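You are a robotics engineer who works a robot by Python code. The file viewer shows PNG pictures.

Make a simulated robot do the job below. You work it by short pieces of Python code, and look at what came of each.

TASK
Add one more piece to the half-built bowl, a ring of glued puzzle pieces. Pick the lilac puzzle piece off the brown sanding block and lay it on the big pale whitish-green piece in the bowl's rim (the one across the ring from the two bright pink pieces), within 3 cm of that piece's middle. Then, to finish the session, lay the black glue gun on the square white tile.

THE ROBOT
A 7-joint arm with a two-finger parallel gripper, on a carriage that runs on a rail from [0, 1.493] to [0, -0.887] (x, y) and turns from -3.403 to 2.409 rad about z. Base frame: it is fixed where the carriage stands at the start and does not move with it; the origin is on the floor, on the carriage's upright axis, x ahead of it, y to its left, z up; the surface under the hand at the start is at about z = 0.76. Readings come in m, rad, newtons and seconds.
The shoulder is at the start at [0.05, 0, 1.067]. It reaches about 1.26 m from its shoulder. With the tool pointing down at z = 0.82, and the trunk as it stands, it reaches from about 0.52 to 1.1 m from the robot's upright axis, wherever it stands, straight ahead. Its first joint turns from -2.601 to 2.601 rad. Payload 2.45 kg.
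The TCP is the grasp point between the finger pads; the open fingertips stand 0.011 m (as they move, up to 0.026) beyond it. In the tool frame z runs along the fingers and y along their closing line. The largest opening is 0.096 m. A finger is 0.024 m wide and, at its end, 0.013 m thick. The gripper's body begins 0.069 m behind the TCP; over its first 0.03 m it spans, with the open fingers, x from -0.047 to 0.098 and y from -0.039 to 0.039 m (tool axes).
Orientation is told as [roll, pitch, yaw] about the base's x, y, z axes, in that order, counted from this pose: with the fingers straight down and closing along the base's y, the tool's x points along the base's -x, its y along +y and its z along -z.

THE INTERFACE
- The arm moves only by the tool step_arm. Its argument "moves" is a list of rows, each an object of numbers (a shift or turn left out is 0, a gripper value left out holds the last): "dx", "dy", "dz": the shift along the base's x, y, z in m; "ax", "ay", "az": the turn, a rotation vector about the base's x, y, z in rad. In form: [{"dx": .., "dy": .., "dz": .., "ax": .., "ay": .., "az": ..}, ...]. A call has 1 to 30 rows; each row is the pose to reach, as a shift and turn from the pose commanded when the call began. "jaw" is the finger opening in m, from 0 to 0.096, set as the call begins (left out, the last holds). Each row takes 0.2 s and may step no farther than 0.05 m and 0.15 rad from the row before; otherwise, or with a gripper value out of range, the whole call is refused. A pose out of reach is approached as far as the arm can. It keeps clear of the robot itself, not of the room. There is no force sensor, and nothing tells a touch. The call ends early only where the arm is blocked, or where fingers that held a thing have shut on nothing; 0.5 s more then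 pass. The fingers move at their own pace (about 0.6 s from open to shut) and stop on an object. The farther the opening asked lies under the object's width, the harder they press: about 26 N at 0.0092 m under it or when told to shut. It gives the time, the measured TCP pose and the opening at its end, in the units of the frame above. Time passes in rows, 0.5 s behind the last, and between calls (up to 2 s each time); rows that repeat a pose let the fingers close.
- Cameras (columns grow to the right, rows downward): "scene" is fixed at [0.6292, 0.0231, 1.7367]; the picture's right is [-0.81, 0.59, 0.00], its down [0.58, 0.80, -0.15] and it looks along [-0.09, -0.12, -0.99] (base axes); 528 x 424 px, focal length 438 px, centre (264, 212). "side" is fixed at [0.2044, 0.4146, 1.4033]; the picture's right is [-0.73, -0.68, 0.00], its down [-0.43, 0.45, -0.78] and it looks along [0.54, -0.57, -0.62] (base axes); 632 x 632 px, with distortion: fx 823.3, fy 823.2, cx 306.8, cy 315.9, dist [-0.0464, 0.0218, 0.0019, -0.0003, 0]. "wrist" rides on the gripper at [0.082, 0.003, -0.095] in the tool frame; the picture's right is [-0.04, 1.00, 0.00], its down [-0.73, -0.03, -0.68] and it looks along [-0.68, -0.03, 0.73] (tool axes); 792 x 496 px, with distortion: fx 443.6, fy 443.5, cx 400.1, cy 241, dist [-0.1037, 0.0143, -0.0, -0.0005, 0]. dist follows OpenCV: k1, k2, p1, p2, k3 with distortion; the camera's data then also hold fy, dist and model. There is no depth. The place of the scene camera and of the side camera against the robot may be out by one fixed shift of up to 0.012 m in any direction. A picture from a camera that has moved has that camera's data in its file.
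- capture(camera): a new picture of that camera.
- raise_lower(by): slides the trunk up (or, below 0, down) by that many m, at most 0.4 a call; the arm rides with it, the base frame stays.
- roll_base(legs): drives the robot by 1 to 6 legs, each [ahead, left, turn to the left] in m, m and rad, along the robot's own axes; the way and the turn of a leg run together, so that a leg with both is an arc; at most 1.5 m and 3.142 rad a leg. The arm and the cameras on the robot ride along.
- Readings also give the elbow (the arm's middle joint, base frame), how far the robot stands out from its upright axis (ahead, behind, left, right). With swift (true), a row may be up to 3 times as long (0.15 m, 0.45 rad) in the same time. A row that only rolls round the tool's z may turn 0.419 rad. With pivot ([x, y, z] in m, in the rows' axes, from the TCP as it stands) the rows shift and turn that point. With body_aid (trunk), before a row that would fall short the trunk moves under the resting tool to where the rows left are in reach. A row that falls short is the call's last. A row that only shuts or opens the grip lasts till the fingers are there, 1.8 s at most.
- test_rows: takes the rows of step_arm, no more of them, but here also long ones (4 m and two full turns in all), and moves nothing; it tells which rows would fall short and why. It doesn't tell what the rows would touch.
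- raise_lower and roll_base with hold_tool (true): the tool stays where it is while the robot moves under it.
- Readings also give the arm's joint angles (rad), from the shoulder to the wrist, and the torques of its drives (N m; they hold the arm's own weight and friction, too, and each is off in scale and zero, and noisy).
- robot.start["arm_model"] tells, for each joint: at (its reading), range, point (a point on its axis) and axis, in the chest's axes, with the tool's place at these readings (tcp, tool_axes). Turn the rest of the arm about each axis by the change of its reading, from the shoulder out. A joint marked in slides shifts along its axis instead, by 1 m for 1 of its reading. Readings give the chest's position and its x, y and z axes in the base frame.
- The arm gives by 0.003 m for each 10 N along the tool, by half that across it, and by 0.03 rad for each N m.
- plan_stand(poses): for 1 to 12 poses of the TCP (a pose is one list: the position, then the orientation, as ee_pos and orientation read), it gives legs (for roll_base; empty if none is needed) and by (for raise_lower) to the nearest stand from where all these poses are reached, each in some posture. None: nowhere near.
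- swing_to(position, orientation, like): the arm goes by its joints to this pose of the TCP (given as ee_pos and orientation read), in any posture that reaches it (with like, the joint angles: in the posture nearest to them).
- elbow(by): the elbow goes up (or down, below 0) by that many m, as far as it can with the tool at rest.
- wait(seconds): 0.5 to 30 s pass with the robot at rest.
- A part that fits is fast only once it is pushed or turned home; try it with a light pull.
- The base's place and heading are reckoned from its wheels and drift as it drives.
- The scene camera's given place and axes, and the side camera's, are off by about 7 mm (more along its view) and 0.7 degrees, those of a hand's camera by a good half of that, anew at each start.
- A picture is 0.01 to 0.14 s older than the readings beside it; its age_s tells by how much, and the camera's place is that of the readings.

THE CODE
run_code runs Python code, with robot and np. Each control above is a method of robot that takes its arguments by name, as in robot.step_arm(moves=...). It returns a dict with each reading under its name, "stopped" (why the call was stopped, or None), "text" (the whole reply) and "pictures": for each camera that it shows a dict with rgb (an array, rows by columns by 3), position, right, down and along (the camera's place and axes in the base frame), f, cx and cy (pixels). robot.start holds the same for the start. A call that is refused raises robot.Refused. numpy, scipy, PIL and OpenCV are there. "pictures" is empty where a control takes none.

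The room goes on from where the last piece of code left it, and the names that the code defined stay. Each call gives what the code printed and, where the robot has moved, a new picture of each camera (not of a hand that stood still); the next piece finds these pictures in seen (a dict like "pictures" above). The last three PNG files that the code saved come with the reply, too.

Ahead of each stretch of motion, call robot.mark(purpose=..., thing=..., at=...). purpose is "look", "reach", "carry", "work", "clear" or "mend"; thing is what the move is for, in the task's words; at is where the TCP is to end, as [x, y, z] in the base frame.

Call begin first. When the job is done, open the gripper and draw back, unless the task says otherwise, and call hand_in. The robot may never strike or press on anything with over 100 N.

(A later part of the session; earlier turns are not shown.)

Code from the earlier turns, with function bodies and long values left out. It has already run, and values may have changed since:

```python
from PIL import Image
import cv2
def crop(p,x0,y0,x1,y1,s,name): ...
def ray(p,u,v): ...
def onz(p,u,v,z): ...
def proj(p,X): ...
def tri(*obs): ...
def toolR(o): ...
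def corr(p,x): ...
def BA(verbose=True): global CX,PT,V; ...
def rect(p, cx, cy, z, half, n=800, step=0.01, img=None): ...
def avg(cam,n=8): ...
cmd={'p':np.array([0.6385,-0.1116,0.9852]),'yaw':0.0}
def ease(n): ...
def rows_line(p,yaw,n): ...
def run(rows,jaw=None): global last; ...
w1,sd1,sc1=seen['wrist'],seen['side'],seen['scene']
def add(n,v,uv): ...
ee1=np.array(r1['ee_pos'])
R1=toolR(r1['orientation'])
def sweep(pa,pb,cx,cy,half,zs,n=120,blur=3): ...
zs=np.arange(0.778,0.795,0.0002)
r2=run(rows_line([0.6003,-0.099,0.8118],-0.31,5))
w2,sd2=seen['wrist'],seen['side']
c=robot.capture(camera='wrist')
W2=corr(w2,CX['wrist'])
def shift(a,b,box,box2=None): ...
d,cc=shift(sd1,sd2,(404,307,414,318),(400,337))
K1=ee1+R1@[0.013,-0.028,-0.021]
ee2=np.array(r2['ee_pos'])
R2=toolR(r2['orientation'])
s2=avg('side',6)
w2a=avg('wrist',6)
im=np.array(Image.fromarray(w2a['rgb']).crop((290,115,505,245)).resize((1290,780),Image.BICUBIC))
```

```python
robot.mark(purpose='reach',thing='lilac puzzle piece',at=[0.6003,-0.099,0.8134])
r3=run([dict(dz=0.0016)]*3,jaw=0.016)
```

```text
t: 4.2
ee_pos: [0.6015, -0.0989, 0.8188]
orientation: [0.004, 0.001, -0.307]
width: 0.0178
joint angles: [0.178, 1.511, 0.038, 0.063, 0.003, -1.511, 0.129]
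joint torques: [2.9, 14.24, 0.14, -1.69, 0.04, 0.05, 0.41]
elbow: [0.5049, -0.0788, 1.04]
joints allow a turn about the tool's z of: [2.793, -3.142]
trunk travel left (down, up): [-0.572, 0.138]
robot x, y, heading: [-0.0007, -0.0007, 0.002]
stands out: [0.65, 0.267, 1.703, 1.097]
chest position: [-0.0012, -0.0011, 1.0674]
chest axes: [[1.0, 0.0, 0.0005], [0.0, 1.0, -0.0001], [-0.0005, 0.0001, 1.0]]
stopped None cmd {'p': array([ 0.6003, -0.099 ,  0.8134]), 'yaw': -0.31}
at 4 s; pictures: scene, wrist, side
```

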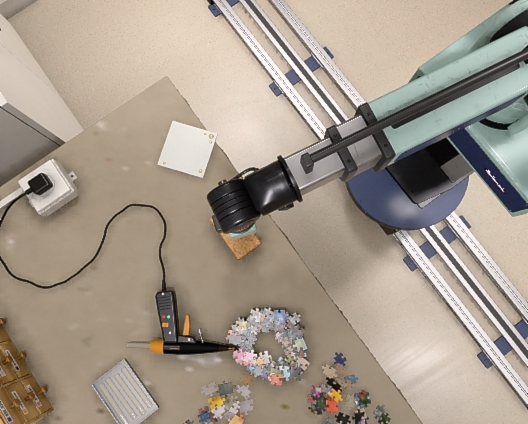

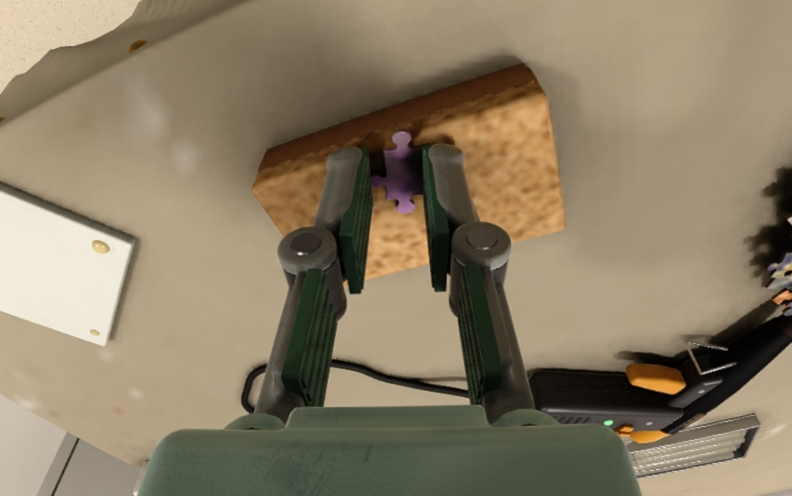

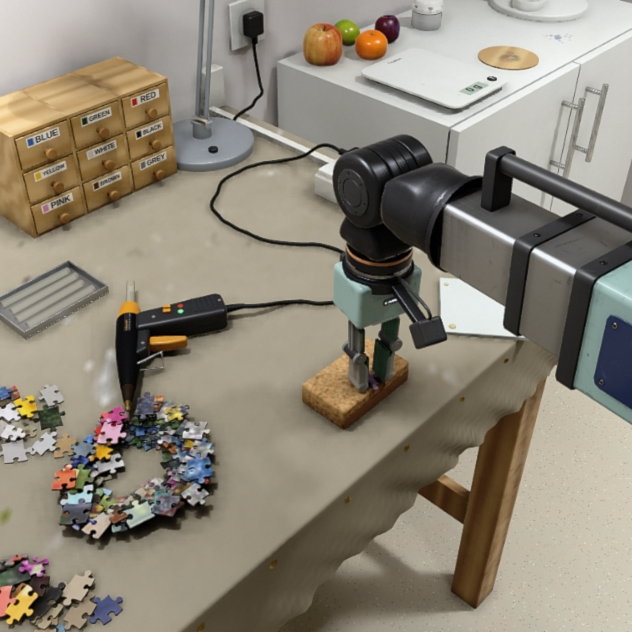

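```python
w3,sd3=seen['wrist'],seen['side']
def gcrop(p,x0,y0,x1,y1,s,name,g=0.6):
    im=np.array(Image.fromarray(np.asarray(p['rgb']).astype(np.uint8)).crop((x0,y0,x1,y1)).resize((int((x1-x0)*s),int((y1-y0)*s)),Image.BICUBIC))
    Image.fromarray((255*(im/255.)**g).astype(np.uint8)).save(name)
gcrop(w3,290,115,505,245,6,'a.png')
gcrop(sd3,335,355,410,405,16,'b.png')
print('block',shift(sd1,sd3,(295,380,335,425)))
```

```text
block (array([ 0.4716, -0.2504], dtype=float32), 0.994)
at 4 s; pictures: a.png, b.png
```

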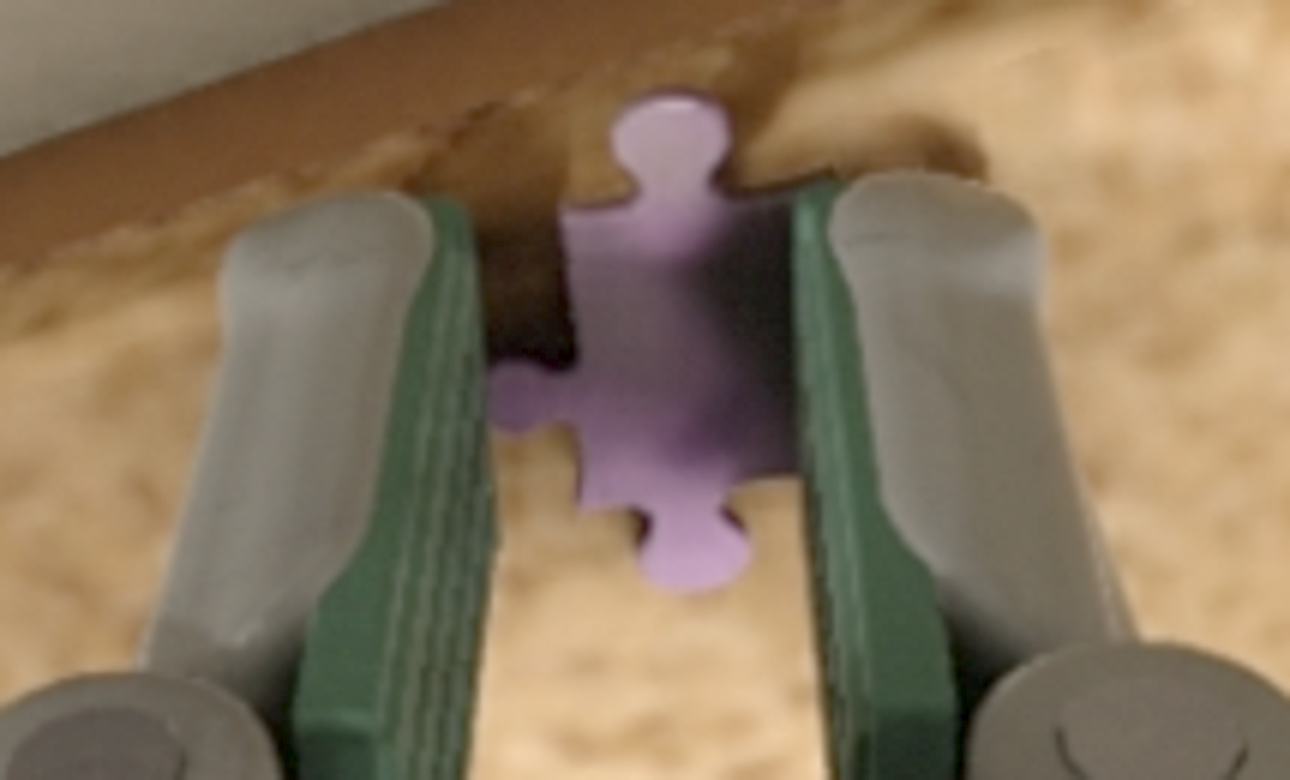

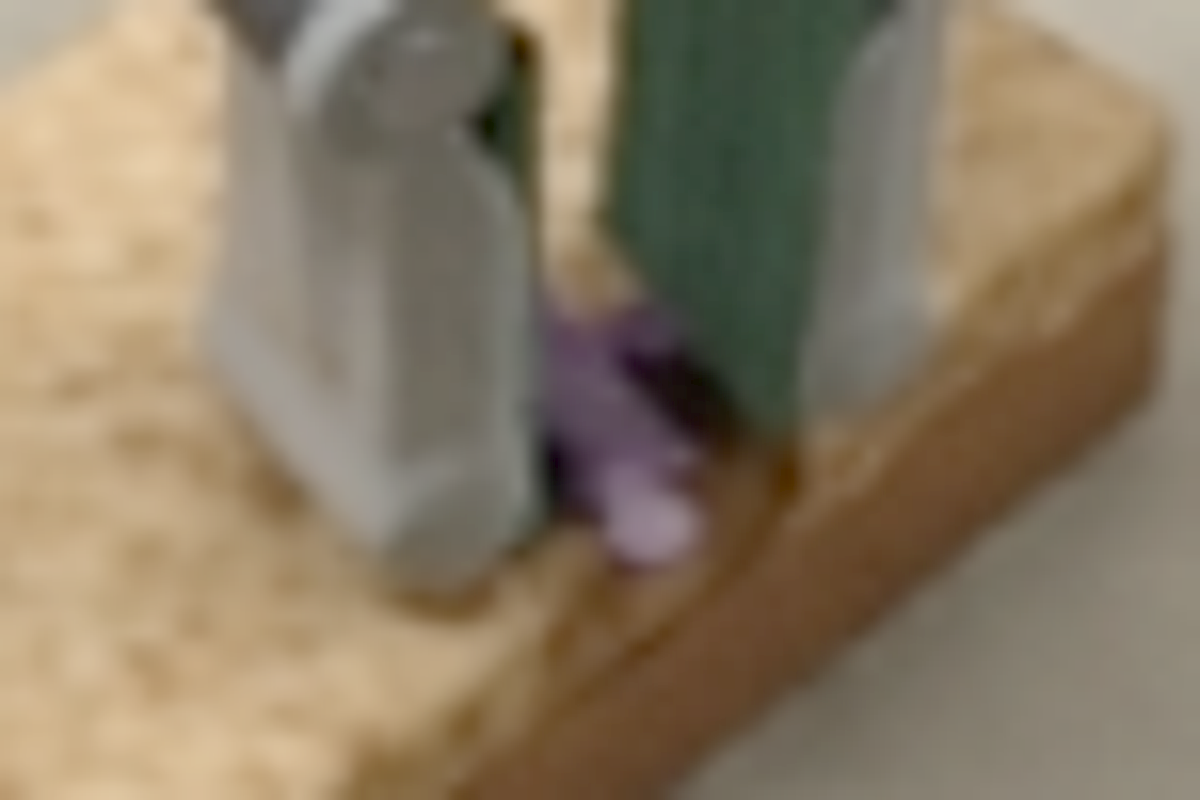

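```python
robot.mark(purpose='mend',thing='lilac puzzle piece',at=[0.6003,-0.099,0.8194])
r4=run([dict(dz=0.003),dict(dz=0.006)])
w4=robot.capture(camera='wrist')['pictures']['wrist'];sd4=robot.capture(camera='side')['pictures']['side']
gcrop(w4,290,115,505,245,6,'a.png')
gcrop(sd4,335,355,410,405,16,'b.png')
```

```text
t: 5.2
ee_pos: [0.6004, -0.0978, 0.8211]
orientation: [0.002, 0.001, -0.307]
width: 0.0156
joint angles: [0.176, 1.518, 0.038, 0.063, 0.002, -1.518, 0.131]
joint torques: [2.91, 20.19, -0.54, -1.96, 0.07, -0.01, 0.41]
elbow: [0.5046, -0.0826, 1.0412]
joints allow a turn about the tool's z of: [2.793, -3.142]
trunk travel left (down, up): [-0.572, 0.138]
robot x, y, heading: [-0.0007, -0.0007, 0.002]
stands out: [0.651, 0.267, 1.703, 1.097]
chest position: [0.0006, -0.0005, 1.0664]
chest axes: [[1.0, 0.0, 0.0], [0.0, 1.0, 0.0], [0.0, 0.0, 1.0]]
stopped None cmd {'p': array([ 0.6003, -0.099 ,  0.8194]), 'yaw': -0.31}
at 5 s; pictures: scene, wrist, side, a.png, b.png
```

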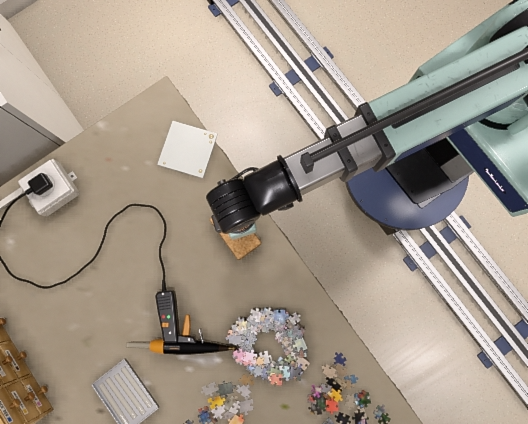

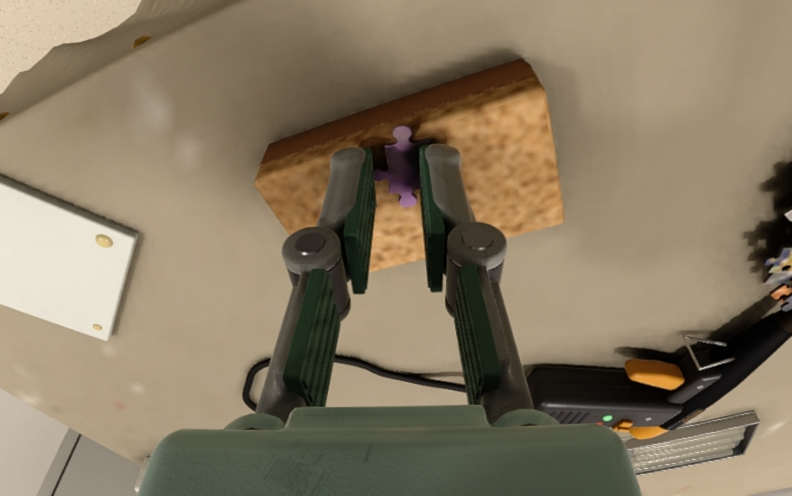

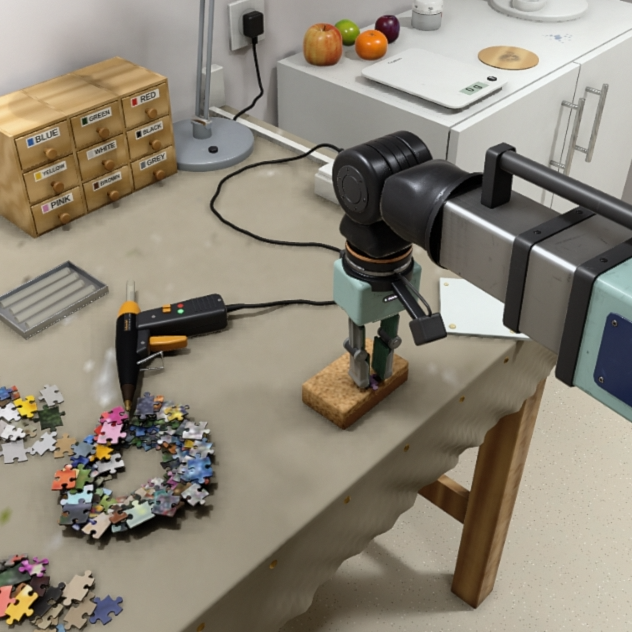

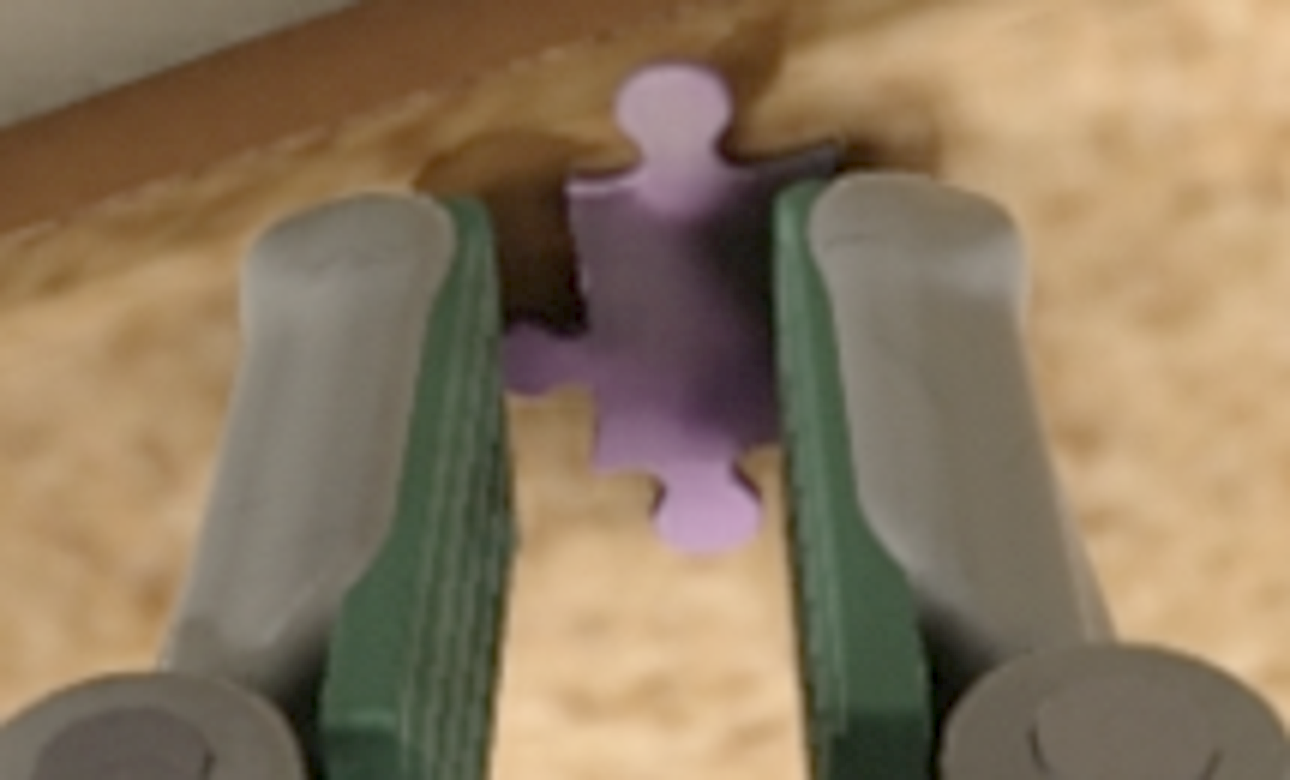

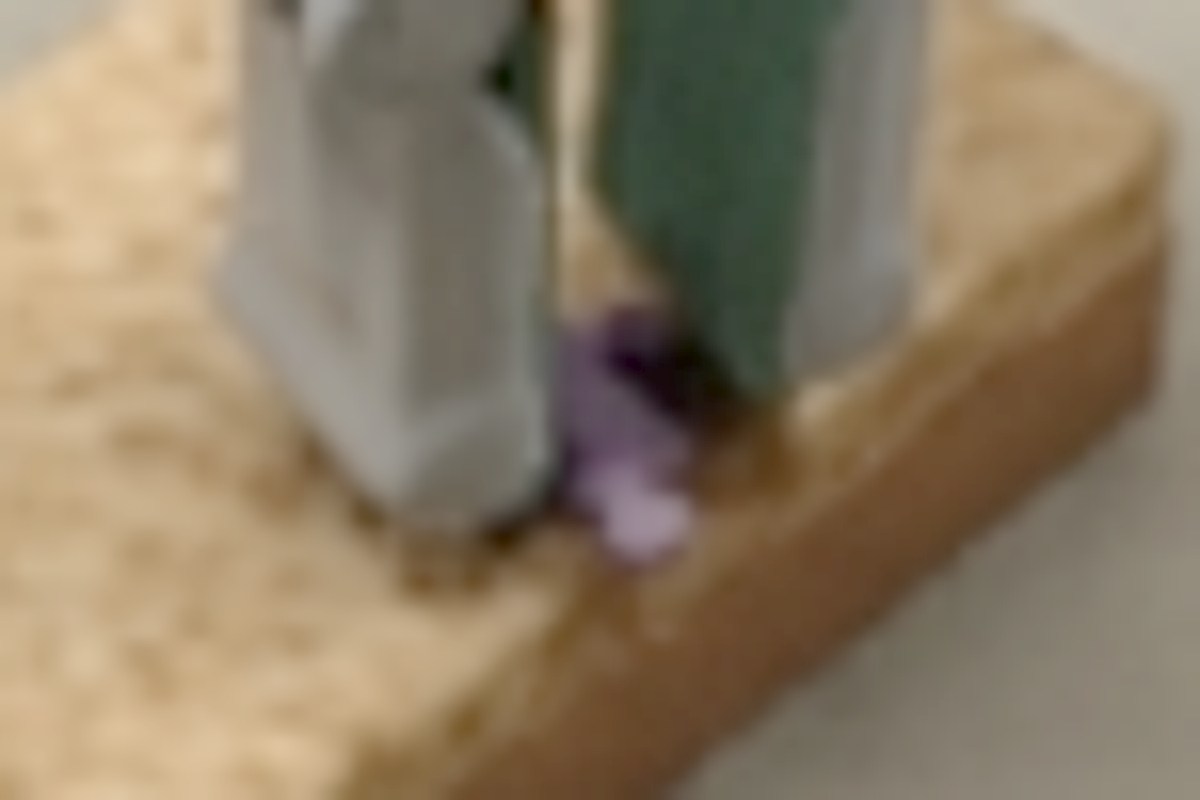

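```python
# wrist camera in the tool frame
Wt=dict(V['w1']);Wt['position']=R1.T@(V['w1']['position']-ee1)
for k in('right','down','along'): Wt[k]=R1.T@V['w1'][k]
def T(X,Y,z): return onz(Wt,290+X/6,115+Y/6,z)
print('pads',T(492,202,.027),T(519,540,.027),T(775,186,.027),T(783,530,.027))
print('w2 pads',T(298,210,.027),T(352,552,.027),T(966,186,.027),T(951,530,.027))
for nm,z,pts in[('w2',0.0258,[(650,157),(666,568),(493,404),(818,203),(542,232),(553,520)]),('w4',0.0305,[(672,108),(706,514),(531,360),(838,150),(568,189),(595,470)])]:
    Q=np.array([T(*p,z) for p in pts]);print(nm,Q[:,:2].round(4).tolist(),'axis',np.arctan2(*(Q[0]-Q[1])[[1,0]]))
```

```text
pads [ 0.0114 -0.0084  0.027 ] [-0.0123 -0.0087  0.027 ] [0.0118 0.0072 0.027 ] [-0.0121  0.0074  0.027 ]
w2 pads [ 0.0113 -0.0191  0.027 ] [-0.0128 -0.0189  0.027 ] [0.0114 0.0176 0.027 ] [-0.0125  0.0176  0.027 ]
w2 [[0.0145, 0.0004], [-0.0138, 0.0002], [-0.0013, -0.0093], [0.0114, 0.0095], [0.0101, -0.0057], [-0.0099, -0.0064]] axis 0.008068032293841985
w4 [[0.0148, 0.0016], [-0.0134, 0.0027], [-0.0016, -0.0073], [0.0119, 0.0108], [0.0099, -0.0044], [-0.0098, -0.004]] axis -0.03758786057819277
at 5 s; pictures: none, as the robot has not moved
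```

```python
robot.mark(purpose='mend',thing='lilac puzzle piece',at=[0.6008,-0.0975,0.8141])
rows=[dict(dx=0.0005*s,dy=0.0015*s,az=0.044*s,dz=z) for s,z in[(0.35,0),(0.7,0),(0.95,-0.001),(1,-0.0035),(1,-0.0053)]]
r5=run(rows,jaw=0.028)
def closeups():
    w=robot.capture(camera='wrist')['pictures']['wrist'];s=robot.capture(camera='side')['pictures']['side']
    gcrop(w,290,115,505,245,6,'a.png');return w,s
w5,sd5=closeups();gcrop(sd5,335,355,410,405,16,'b.png')
```

```text
t: 6.4
ee_pos: [0.6008, -0.0986, 0.8155]
orientation: [0.002, -0.001, -0.268]
width: 0.0277
joint angles: [0.176, 1.51, 0.038, 0.063, 0.002, -1.51, 0.093]
joint torques: [2.79, 18.52, -0.35, -2.26, 0.06, 0.02, 0.37]
elbow: [0.5042, -0.0802, 1.041]
joints allow a turn about the tool's z of: [2.793, -2.967]
trunk travel left (down, up): [-0.572, 0.138]
robot x, y, heading: [-0.0007, -0.0007, 0.002]
stands out: [0.651, 0.267, 1.703, 1.097]
chest position: [0.0005, -0.0005, 1.0665]
chest axes: [[1.0, 0.0, 0.0002], [0.0, 1.0, 0.0], [-0.0002, 0.0, 1.0]]
stopped None cmd {'p': array([ 0.6008, -0.0975,  0.8141]), 'yaw': -0.266}
at 6 s; pictures: scene, wrist, side, a.png, b.png
```

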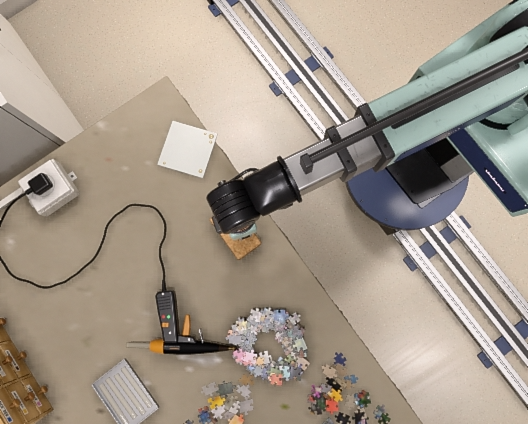

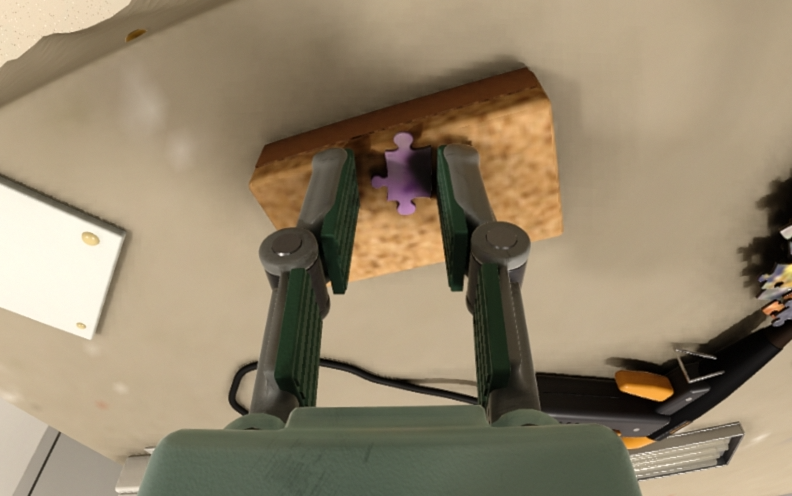

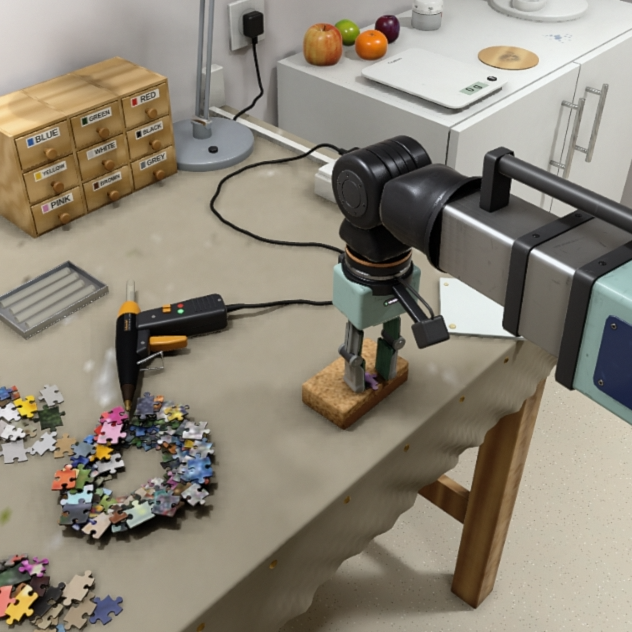

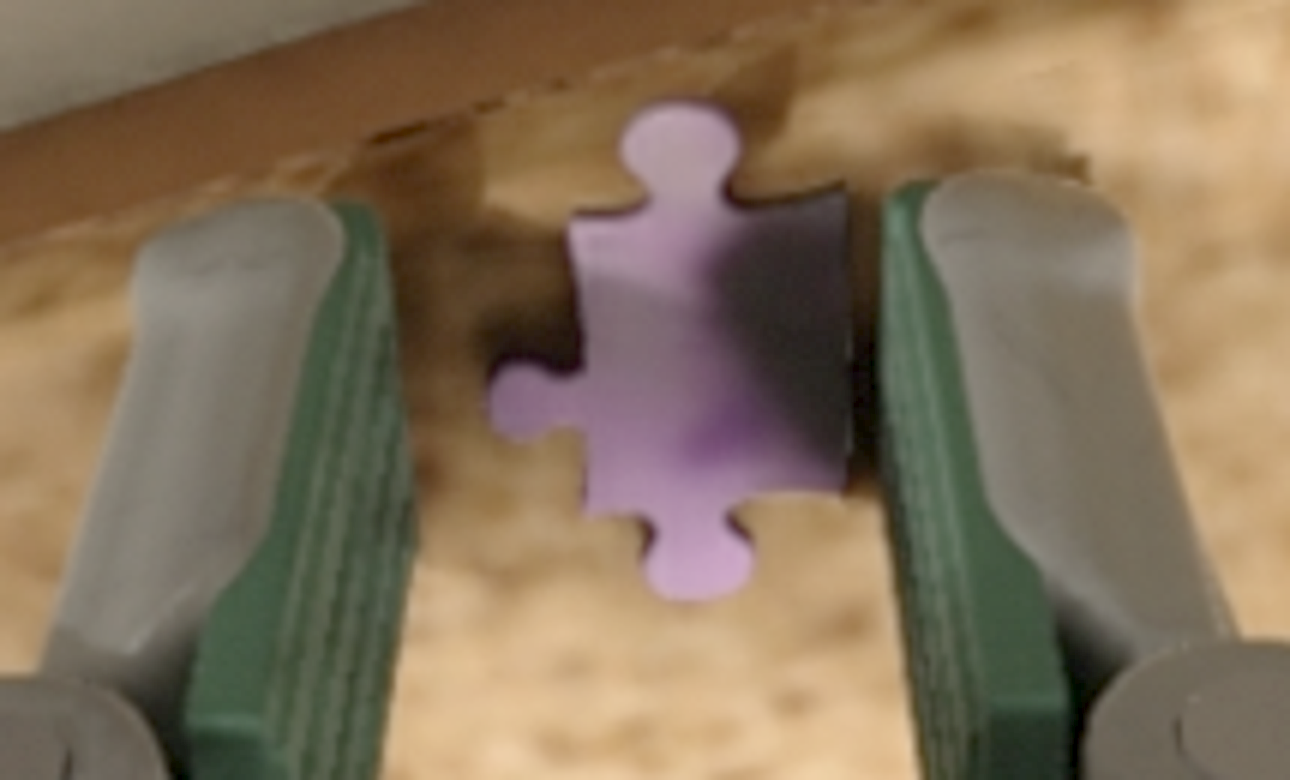

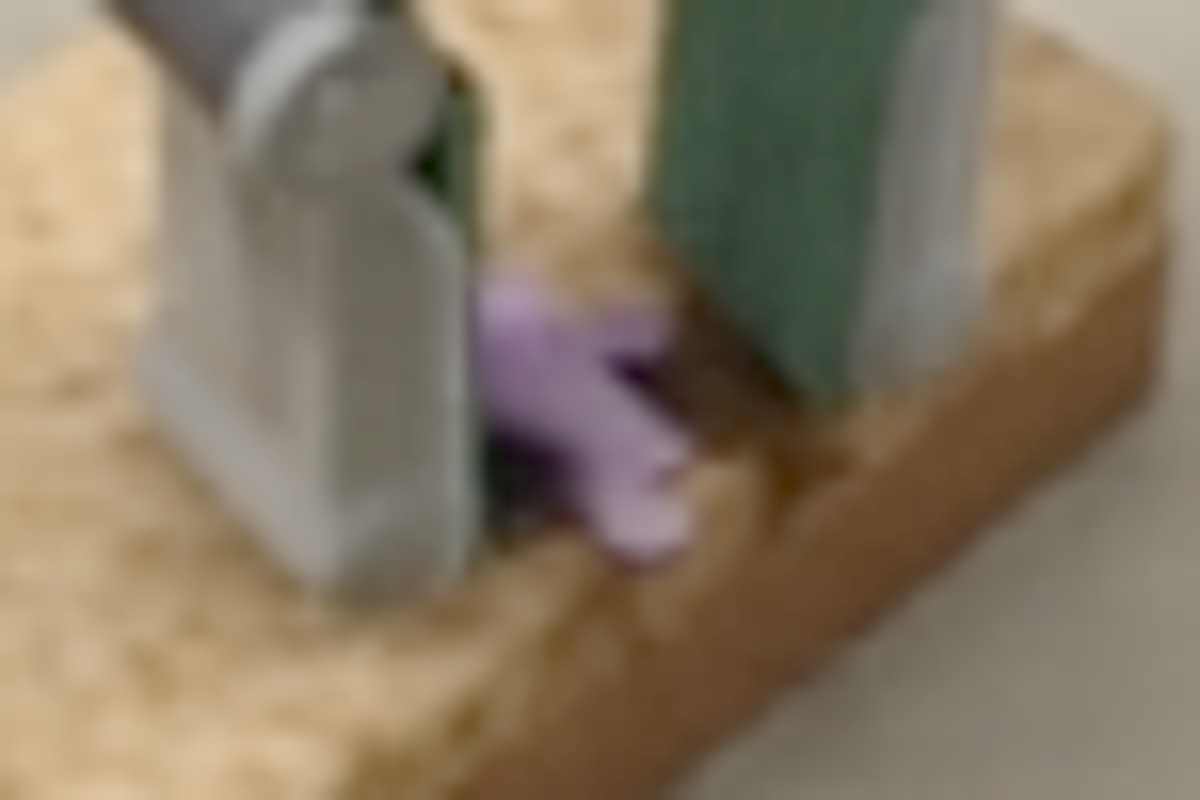

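```python
r6=run([dict(dz=0)],jaw=0.019)
w6,sd6=closeups();gcrop(sd6,335,355,410,405,16,'b.png')
```

```text
t: 6.9
ee_pos: [0.6007, -0.0984, 0.8158]
orientation: [0.002, -0.001, -0.268]
width: 0.02
joint angles: [0.176, 1.51, 0.038, 0.063, 0.002, -1.51, 0.093]
joint torques: [3.5, 16.78, -0.54, -2.21, 0.09, 0.05, 0.34]
elbow: [0.5042, -0.0802, 1.041]
joints allow a turn about the tool's z of: [2.793, -2.967]
trunk travel left (down, up): [-0.572, 0.138]
robot x, y, heading: [-0.0007, -0.0007, 0.002]
stands out: [0.65, 0.267, 1.703, 1.097]
chest position: [0.0003, -0.0004, 1.0666]
chest axes: [[1.0, 0.0, 0.0003], [0.0, 1.0, -0.0001], [-0.0003, 0.0001, 1.0]]
stopped None cmd {'p': array([ 0.6008, -0.0975,  0.8141]), 'yaw': -0.266}
at 7 s; pictures: scene, wrist, side, a.png, b.png
```

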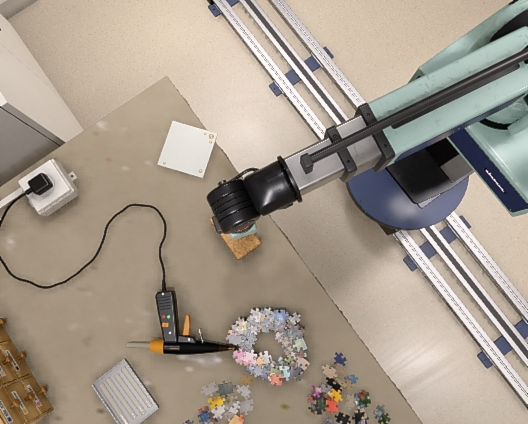

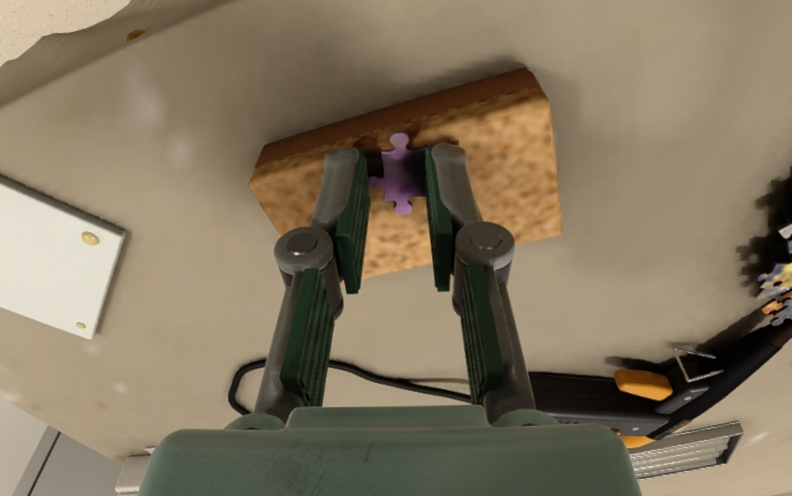

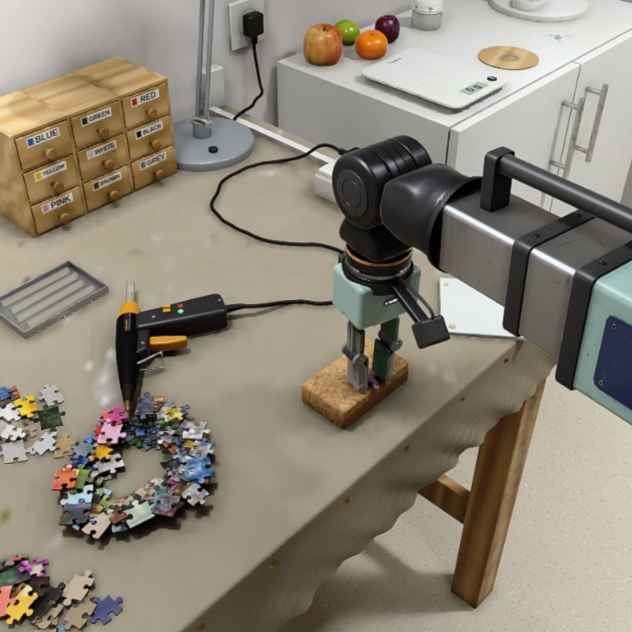

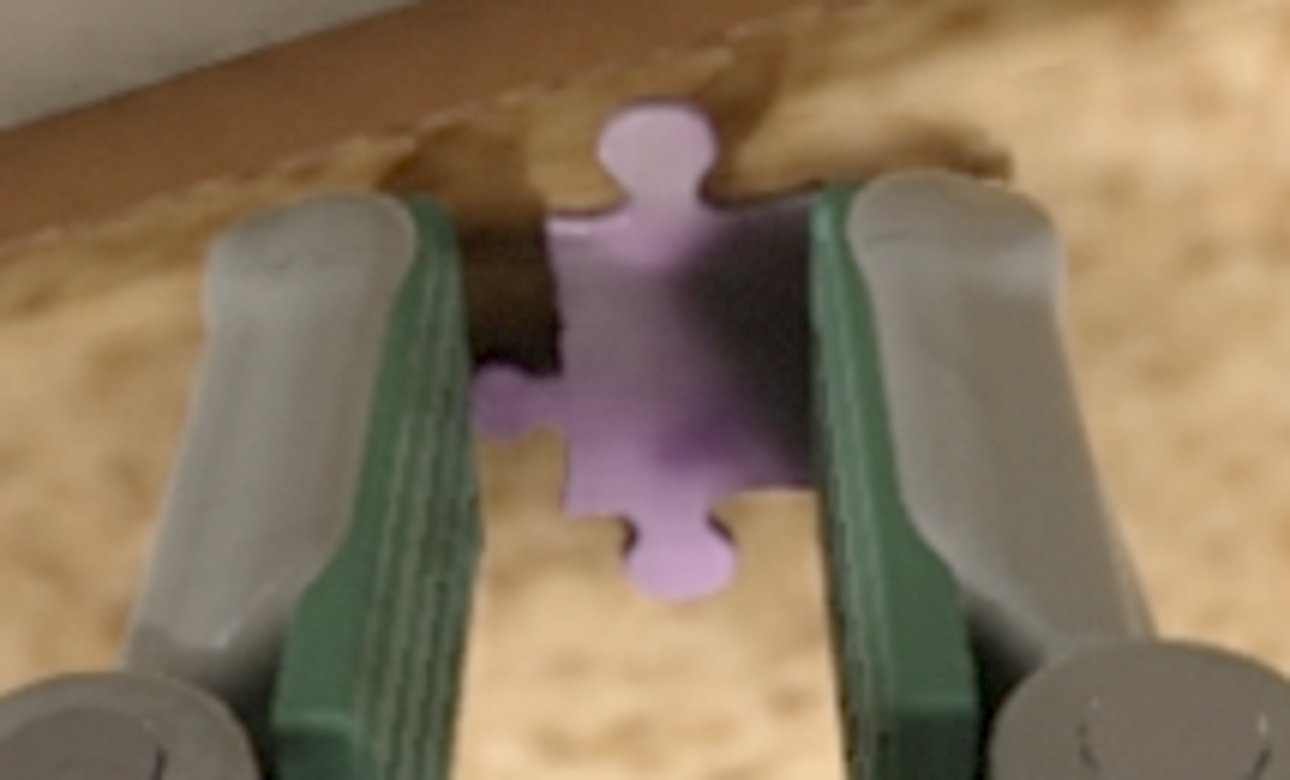

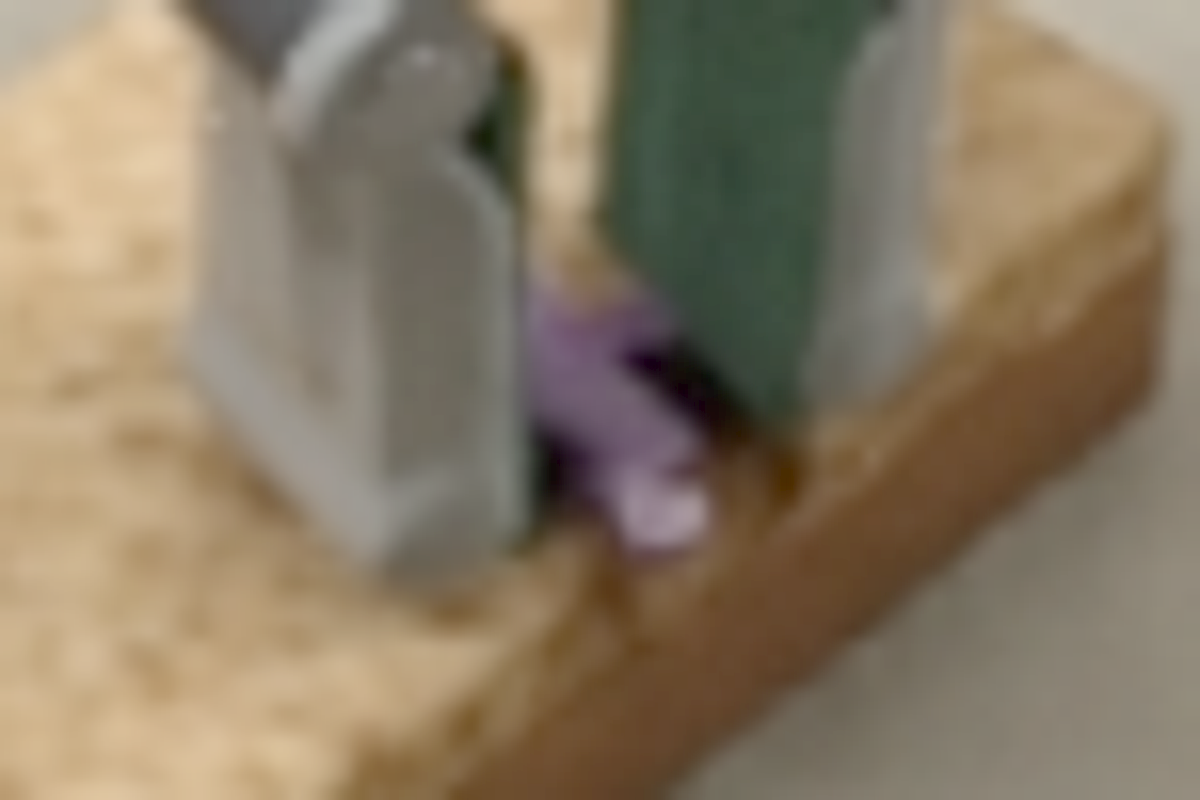

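```python
robot.mark(purpose='carry',thing='lilac puzzle piece',at=[0.650,0.178,0.806])
r7=run([dict(dz=z) for z in(0.002,0.006,0.012,0.016)])
w7,sd7=closeups();gcrop(sd7,335,345,410,395,16,'b.png')
```

```text
t: 8.1
ee_pos: [0.6014, -0.0984, 0.8304]
orientation: [0.002, -0.001, -0.268]
width: 0.0188
joint angles: [0.176, 1.536, 0.038, 0.061, 0.002, -1.534, 0.093]
joint torques: [2.8, 20.04, 0.34, -1.22, 0.05, -0.09, 0.36]
elbow: [0.5004, -0.08, 1.0494]
joints allow a turn about the tool's z of: [2.793, -2.967]
trunk travel left (down, up): [-0.572, 0.138]
robot x, y, heading: [-0.0007, -0.0007, 0.002]
stands out: [0.651, 0.267, 1.703, 1.097]
chest position: [0.0006, -0.0005, 1.0665]
chest axes: [[1.0, 0.0, 0.0], [0.0, 1.0, 0.0], [0.0, 0.0, 1.0]]
stopped None cmd {'p': array([ 0.6008, -0.0975,  0.8301]), 'yaw': -0.266}
at 8 s; pictures: scene, wrist, side, a.png, b.png
```

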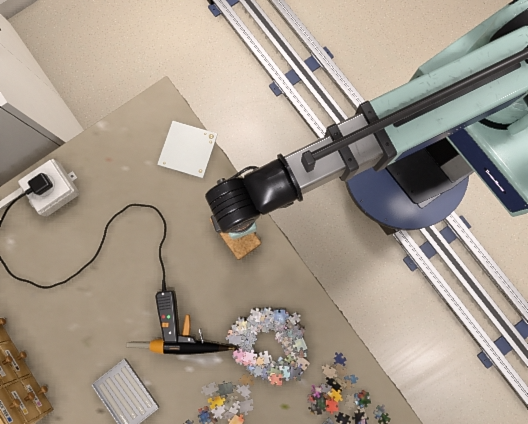

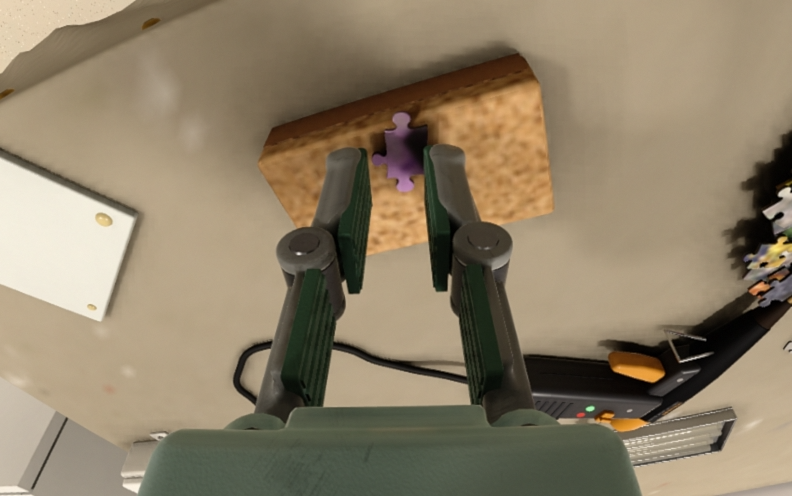

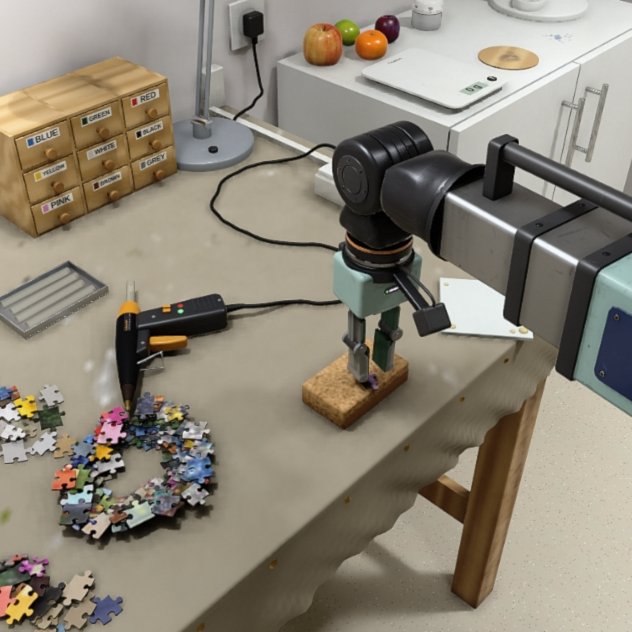

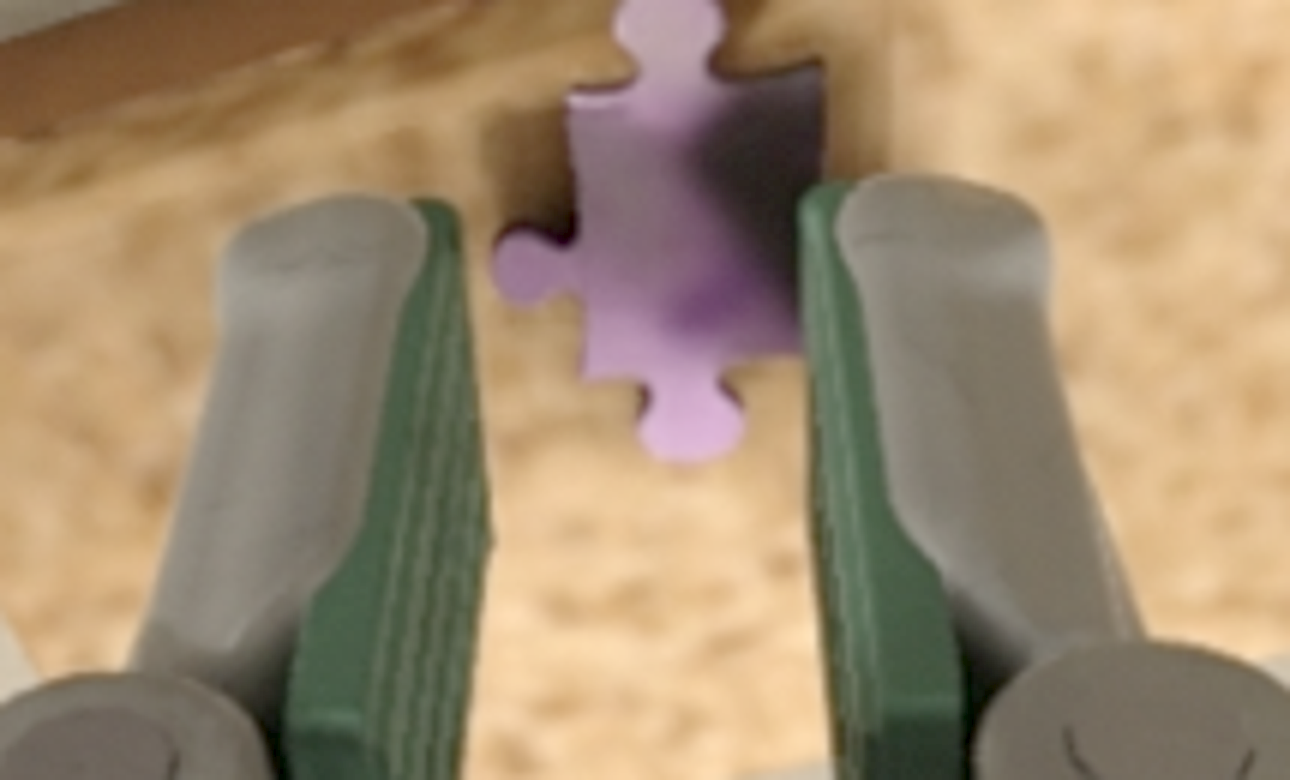

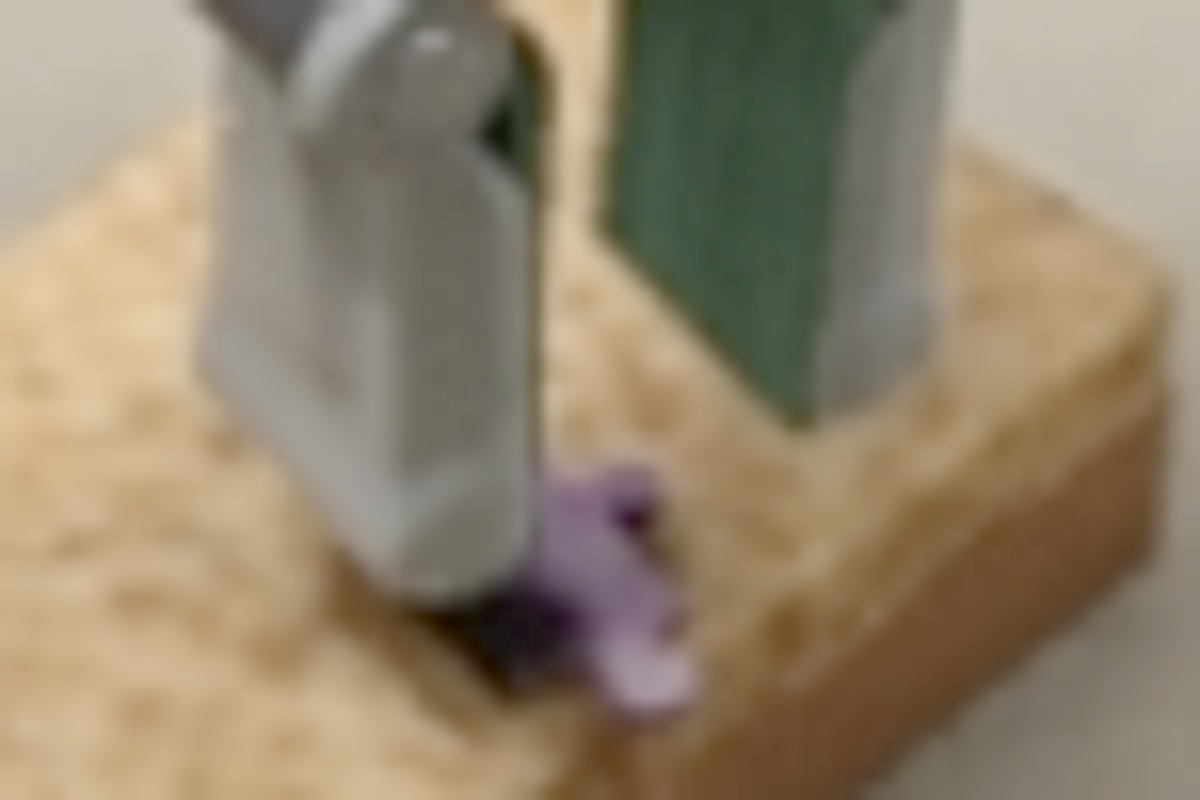

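```python
def wcam(w,p=None,yaw=None):
    p=cmd['p'] if p is None else np.array(p);yaw=cmd['yaw'] if yaw is None else yaw
    R=toolR([0,0,yaw]);q=dict(Wt);q['rgb']=w['rgb'];q['position']=p+R@Wt['position']
    for k in('right','down','along'): q[k]=R@Wt[k]
    return q
W7=wcam(w7)
ZP,ZB=0.7885,0.7867
Image.fromarray(np.hstack([rect(W7,0.6,-0.097,ZP,0.025,700),rect(W7,0.615,-0.097,ZB,0.065,700)])).save('a.png')
for n,(X,Y) in dict(kB=(668,25),kA=(691,425),kC=(526,268),nR=(826,70),nL=(568,98),fL=(583,380)).items(): print(n,onz(W7,290+X/6,115+Y/6,ZP))
gcrop(w7,240,40,570,200,4,'b.png')
```

```text
kB [ 0.5876 -0.0925  0.7885]
kA [ 0.6154 -0.0996  0.7885]
kC [ 0.6008 -0.1059  0.7885]
nR [ 0.5931 -0.0844  0.7885]
nL [ 0.5903 -0.0996  0.7885]
fL [ 0.6099 -0.1052  0.7885]
at 8 s; pictures: a.png, b.png
```

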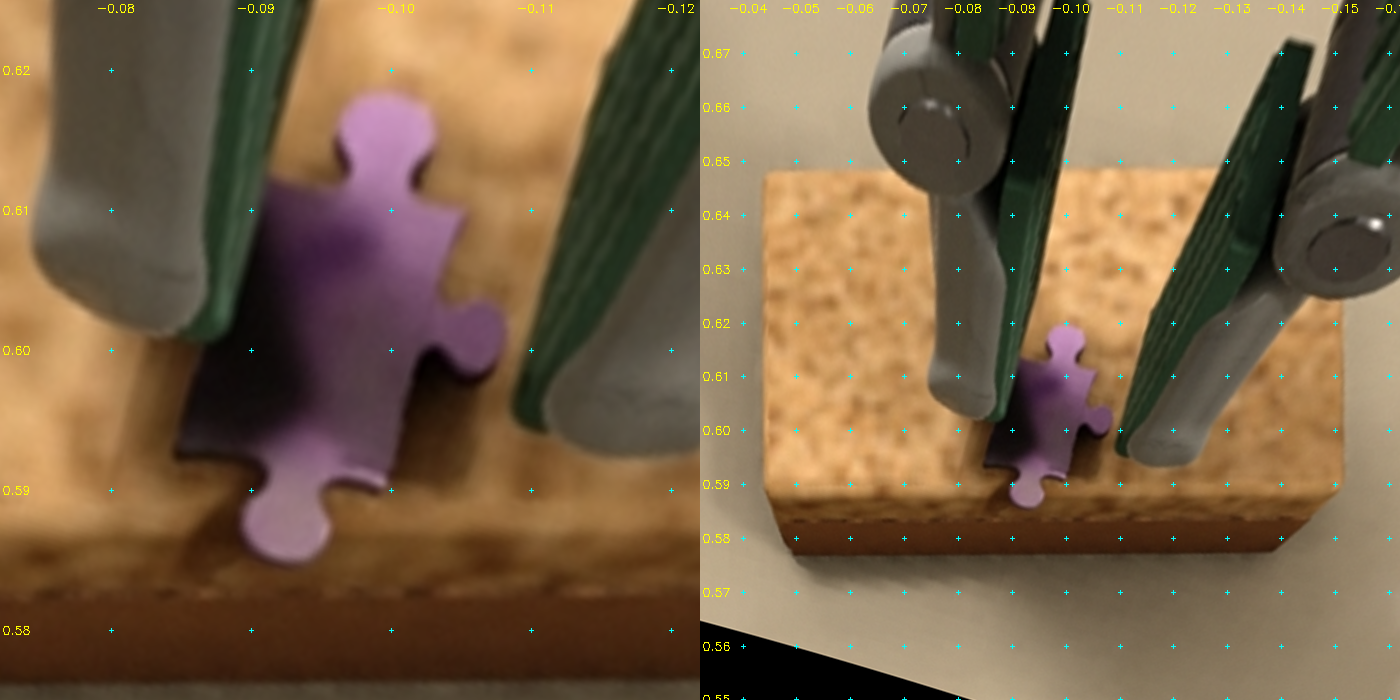

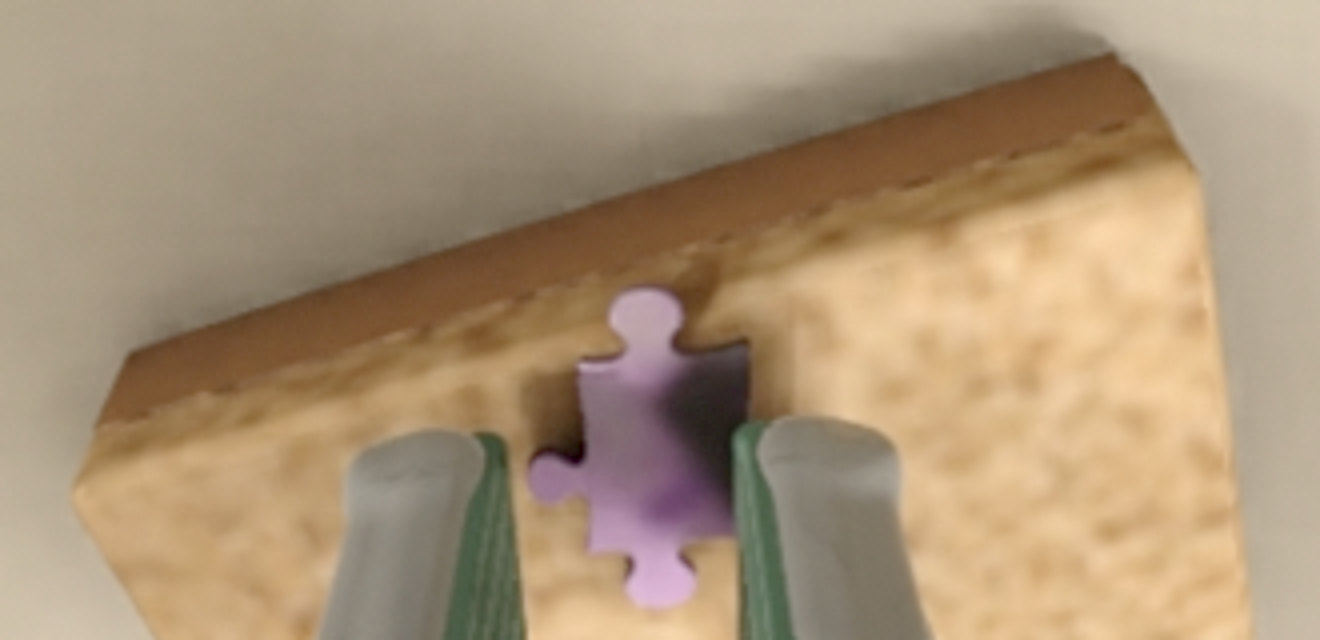

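```python
def rows_via(W):
    return [dict(dx=float(w[0]-cmd['p'][0]),dy=float(w[1]-cmd['p'][1]),dz=float(w[2]-cmd['p'][2]),az=float(w[3]-cmd['yaw'])) for w in W]
robot.mark(purpose='mend',thing='lilac puzzle piece',at=[0.6146,-0.095,0.8145])
r8=run(rows_via([(0.607,-0.0986,0.8295,-0.263),(0.620,-0.1008,0.826,-0.256),(0.629,-0.1023,0.8205,-0.251),(0.6311,-0.1026,0.816,-0.25),(0.6311,-0.1026,0.8145,-0.25)]),jaw=0.009)
w8,sd8=closeups();gcrop(w8,290,60,505,220,6,'a.png')
Image.fromarray(rect(wcam(w8),0.606,-0.097,ZP,0.025,800)).save('b.png')
```

```text
t: 9.4
ee_pos: [0.6303, -0.1033, 0.8151]
orientation: [-0.001, -0.002, -0.25]
width: 0.0097
joint angles: [0.175, 1.513, 0.054, 0.077, 0.0, -1.511, 0.077]
joint torques: [2.96, 18.96, -0.62, -2.71, 0.06, 0.04, 0.34]
elbow: [0.5335, -0.0832, 1.0393]
joints allow a turn about the tool's z of: [2.793, -2.967]
trunk travel left (down, up): [-0.572, 0.138]
robot x, y, heading: [-0.0007, -0.0007, 0.002]
stands out: [0.68, 0.267, 1.703, 1.097]
chest position: [0.0005, -0.0005, 1.0666]
chest axes: [[1.0, 0.0, 0.0001], [0.0, 1.0, 0.0], [-0.0001, 0.0, 1.0]]
stopped None cmd {'p': array([ 0.6311, -0.1026,  0.8145]), 'yaw': -0.25}
at 9 s; pictures: scene, wrist, side, a.png, b.png
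```

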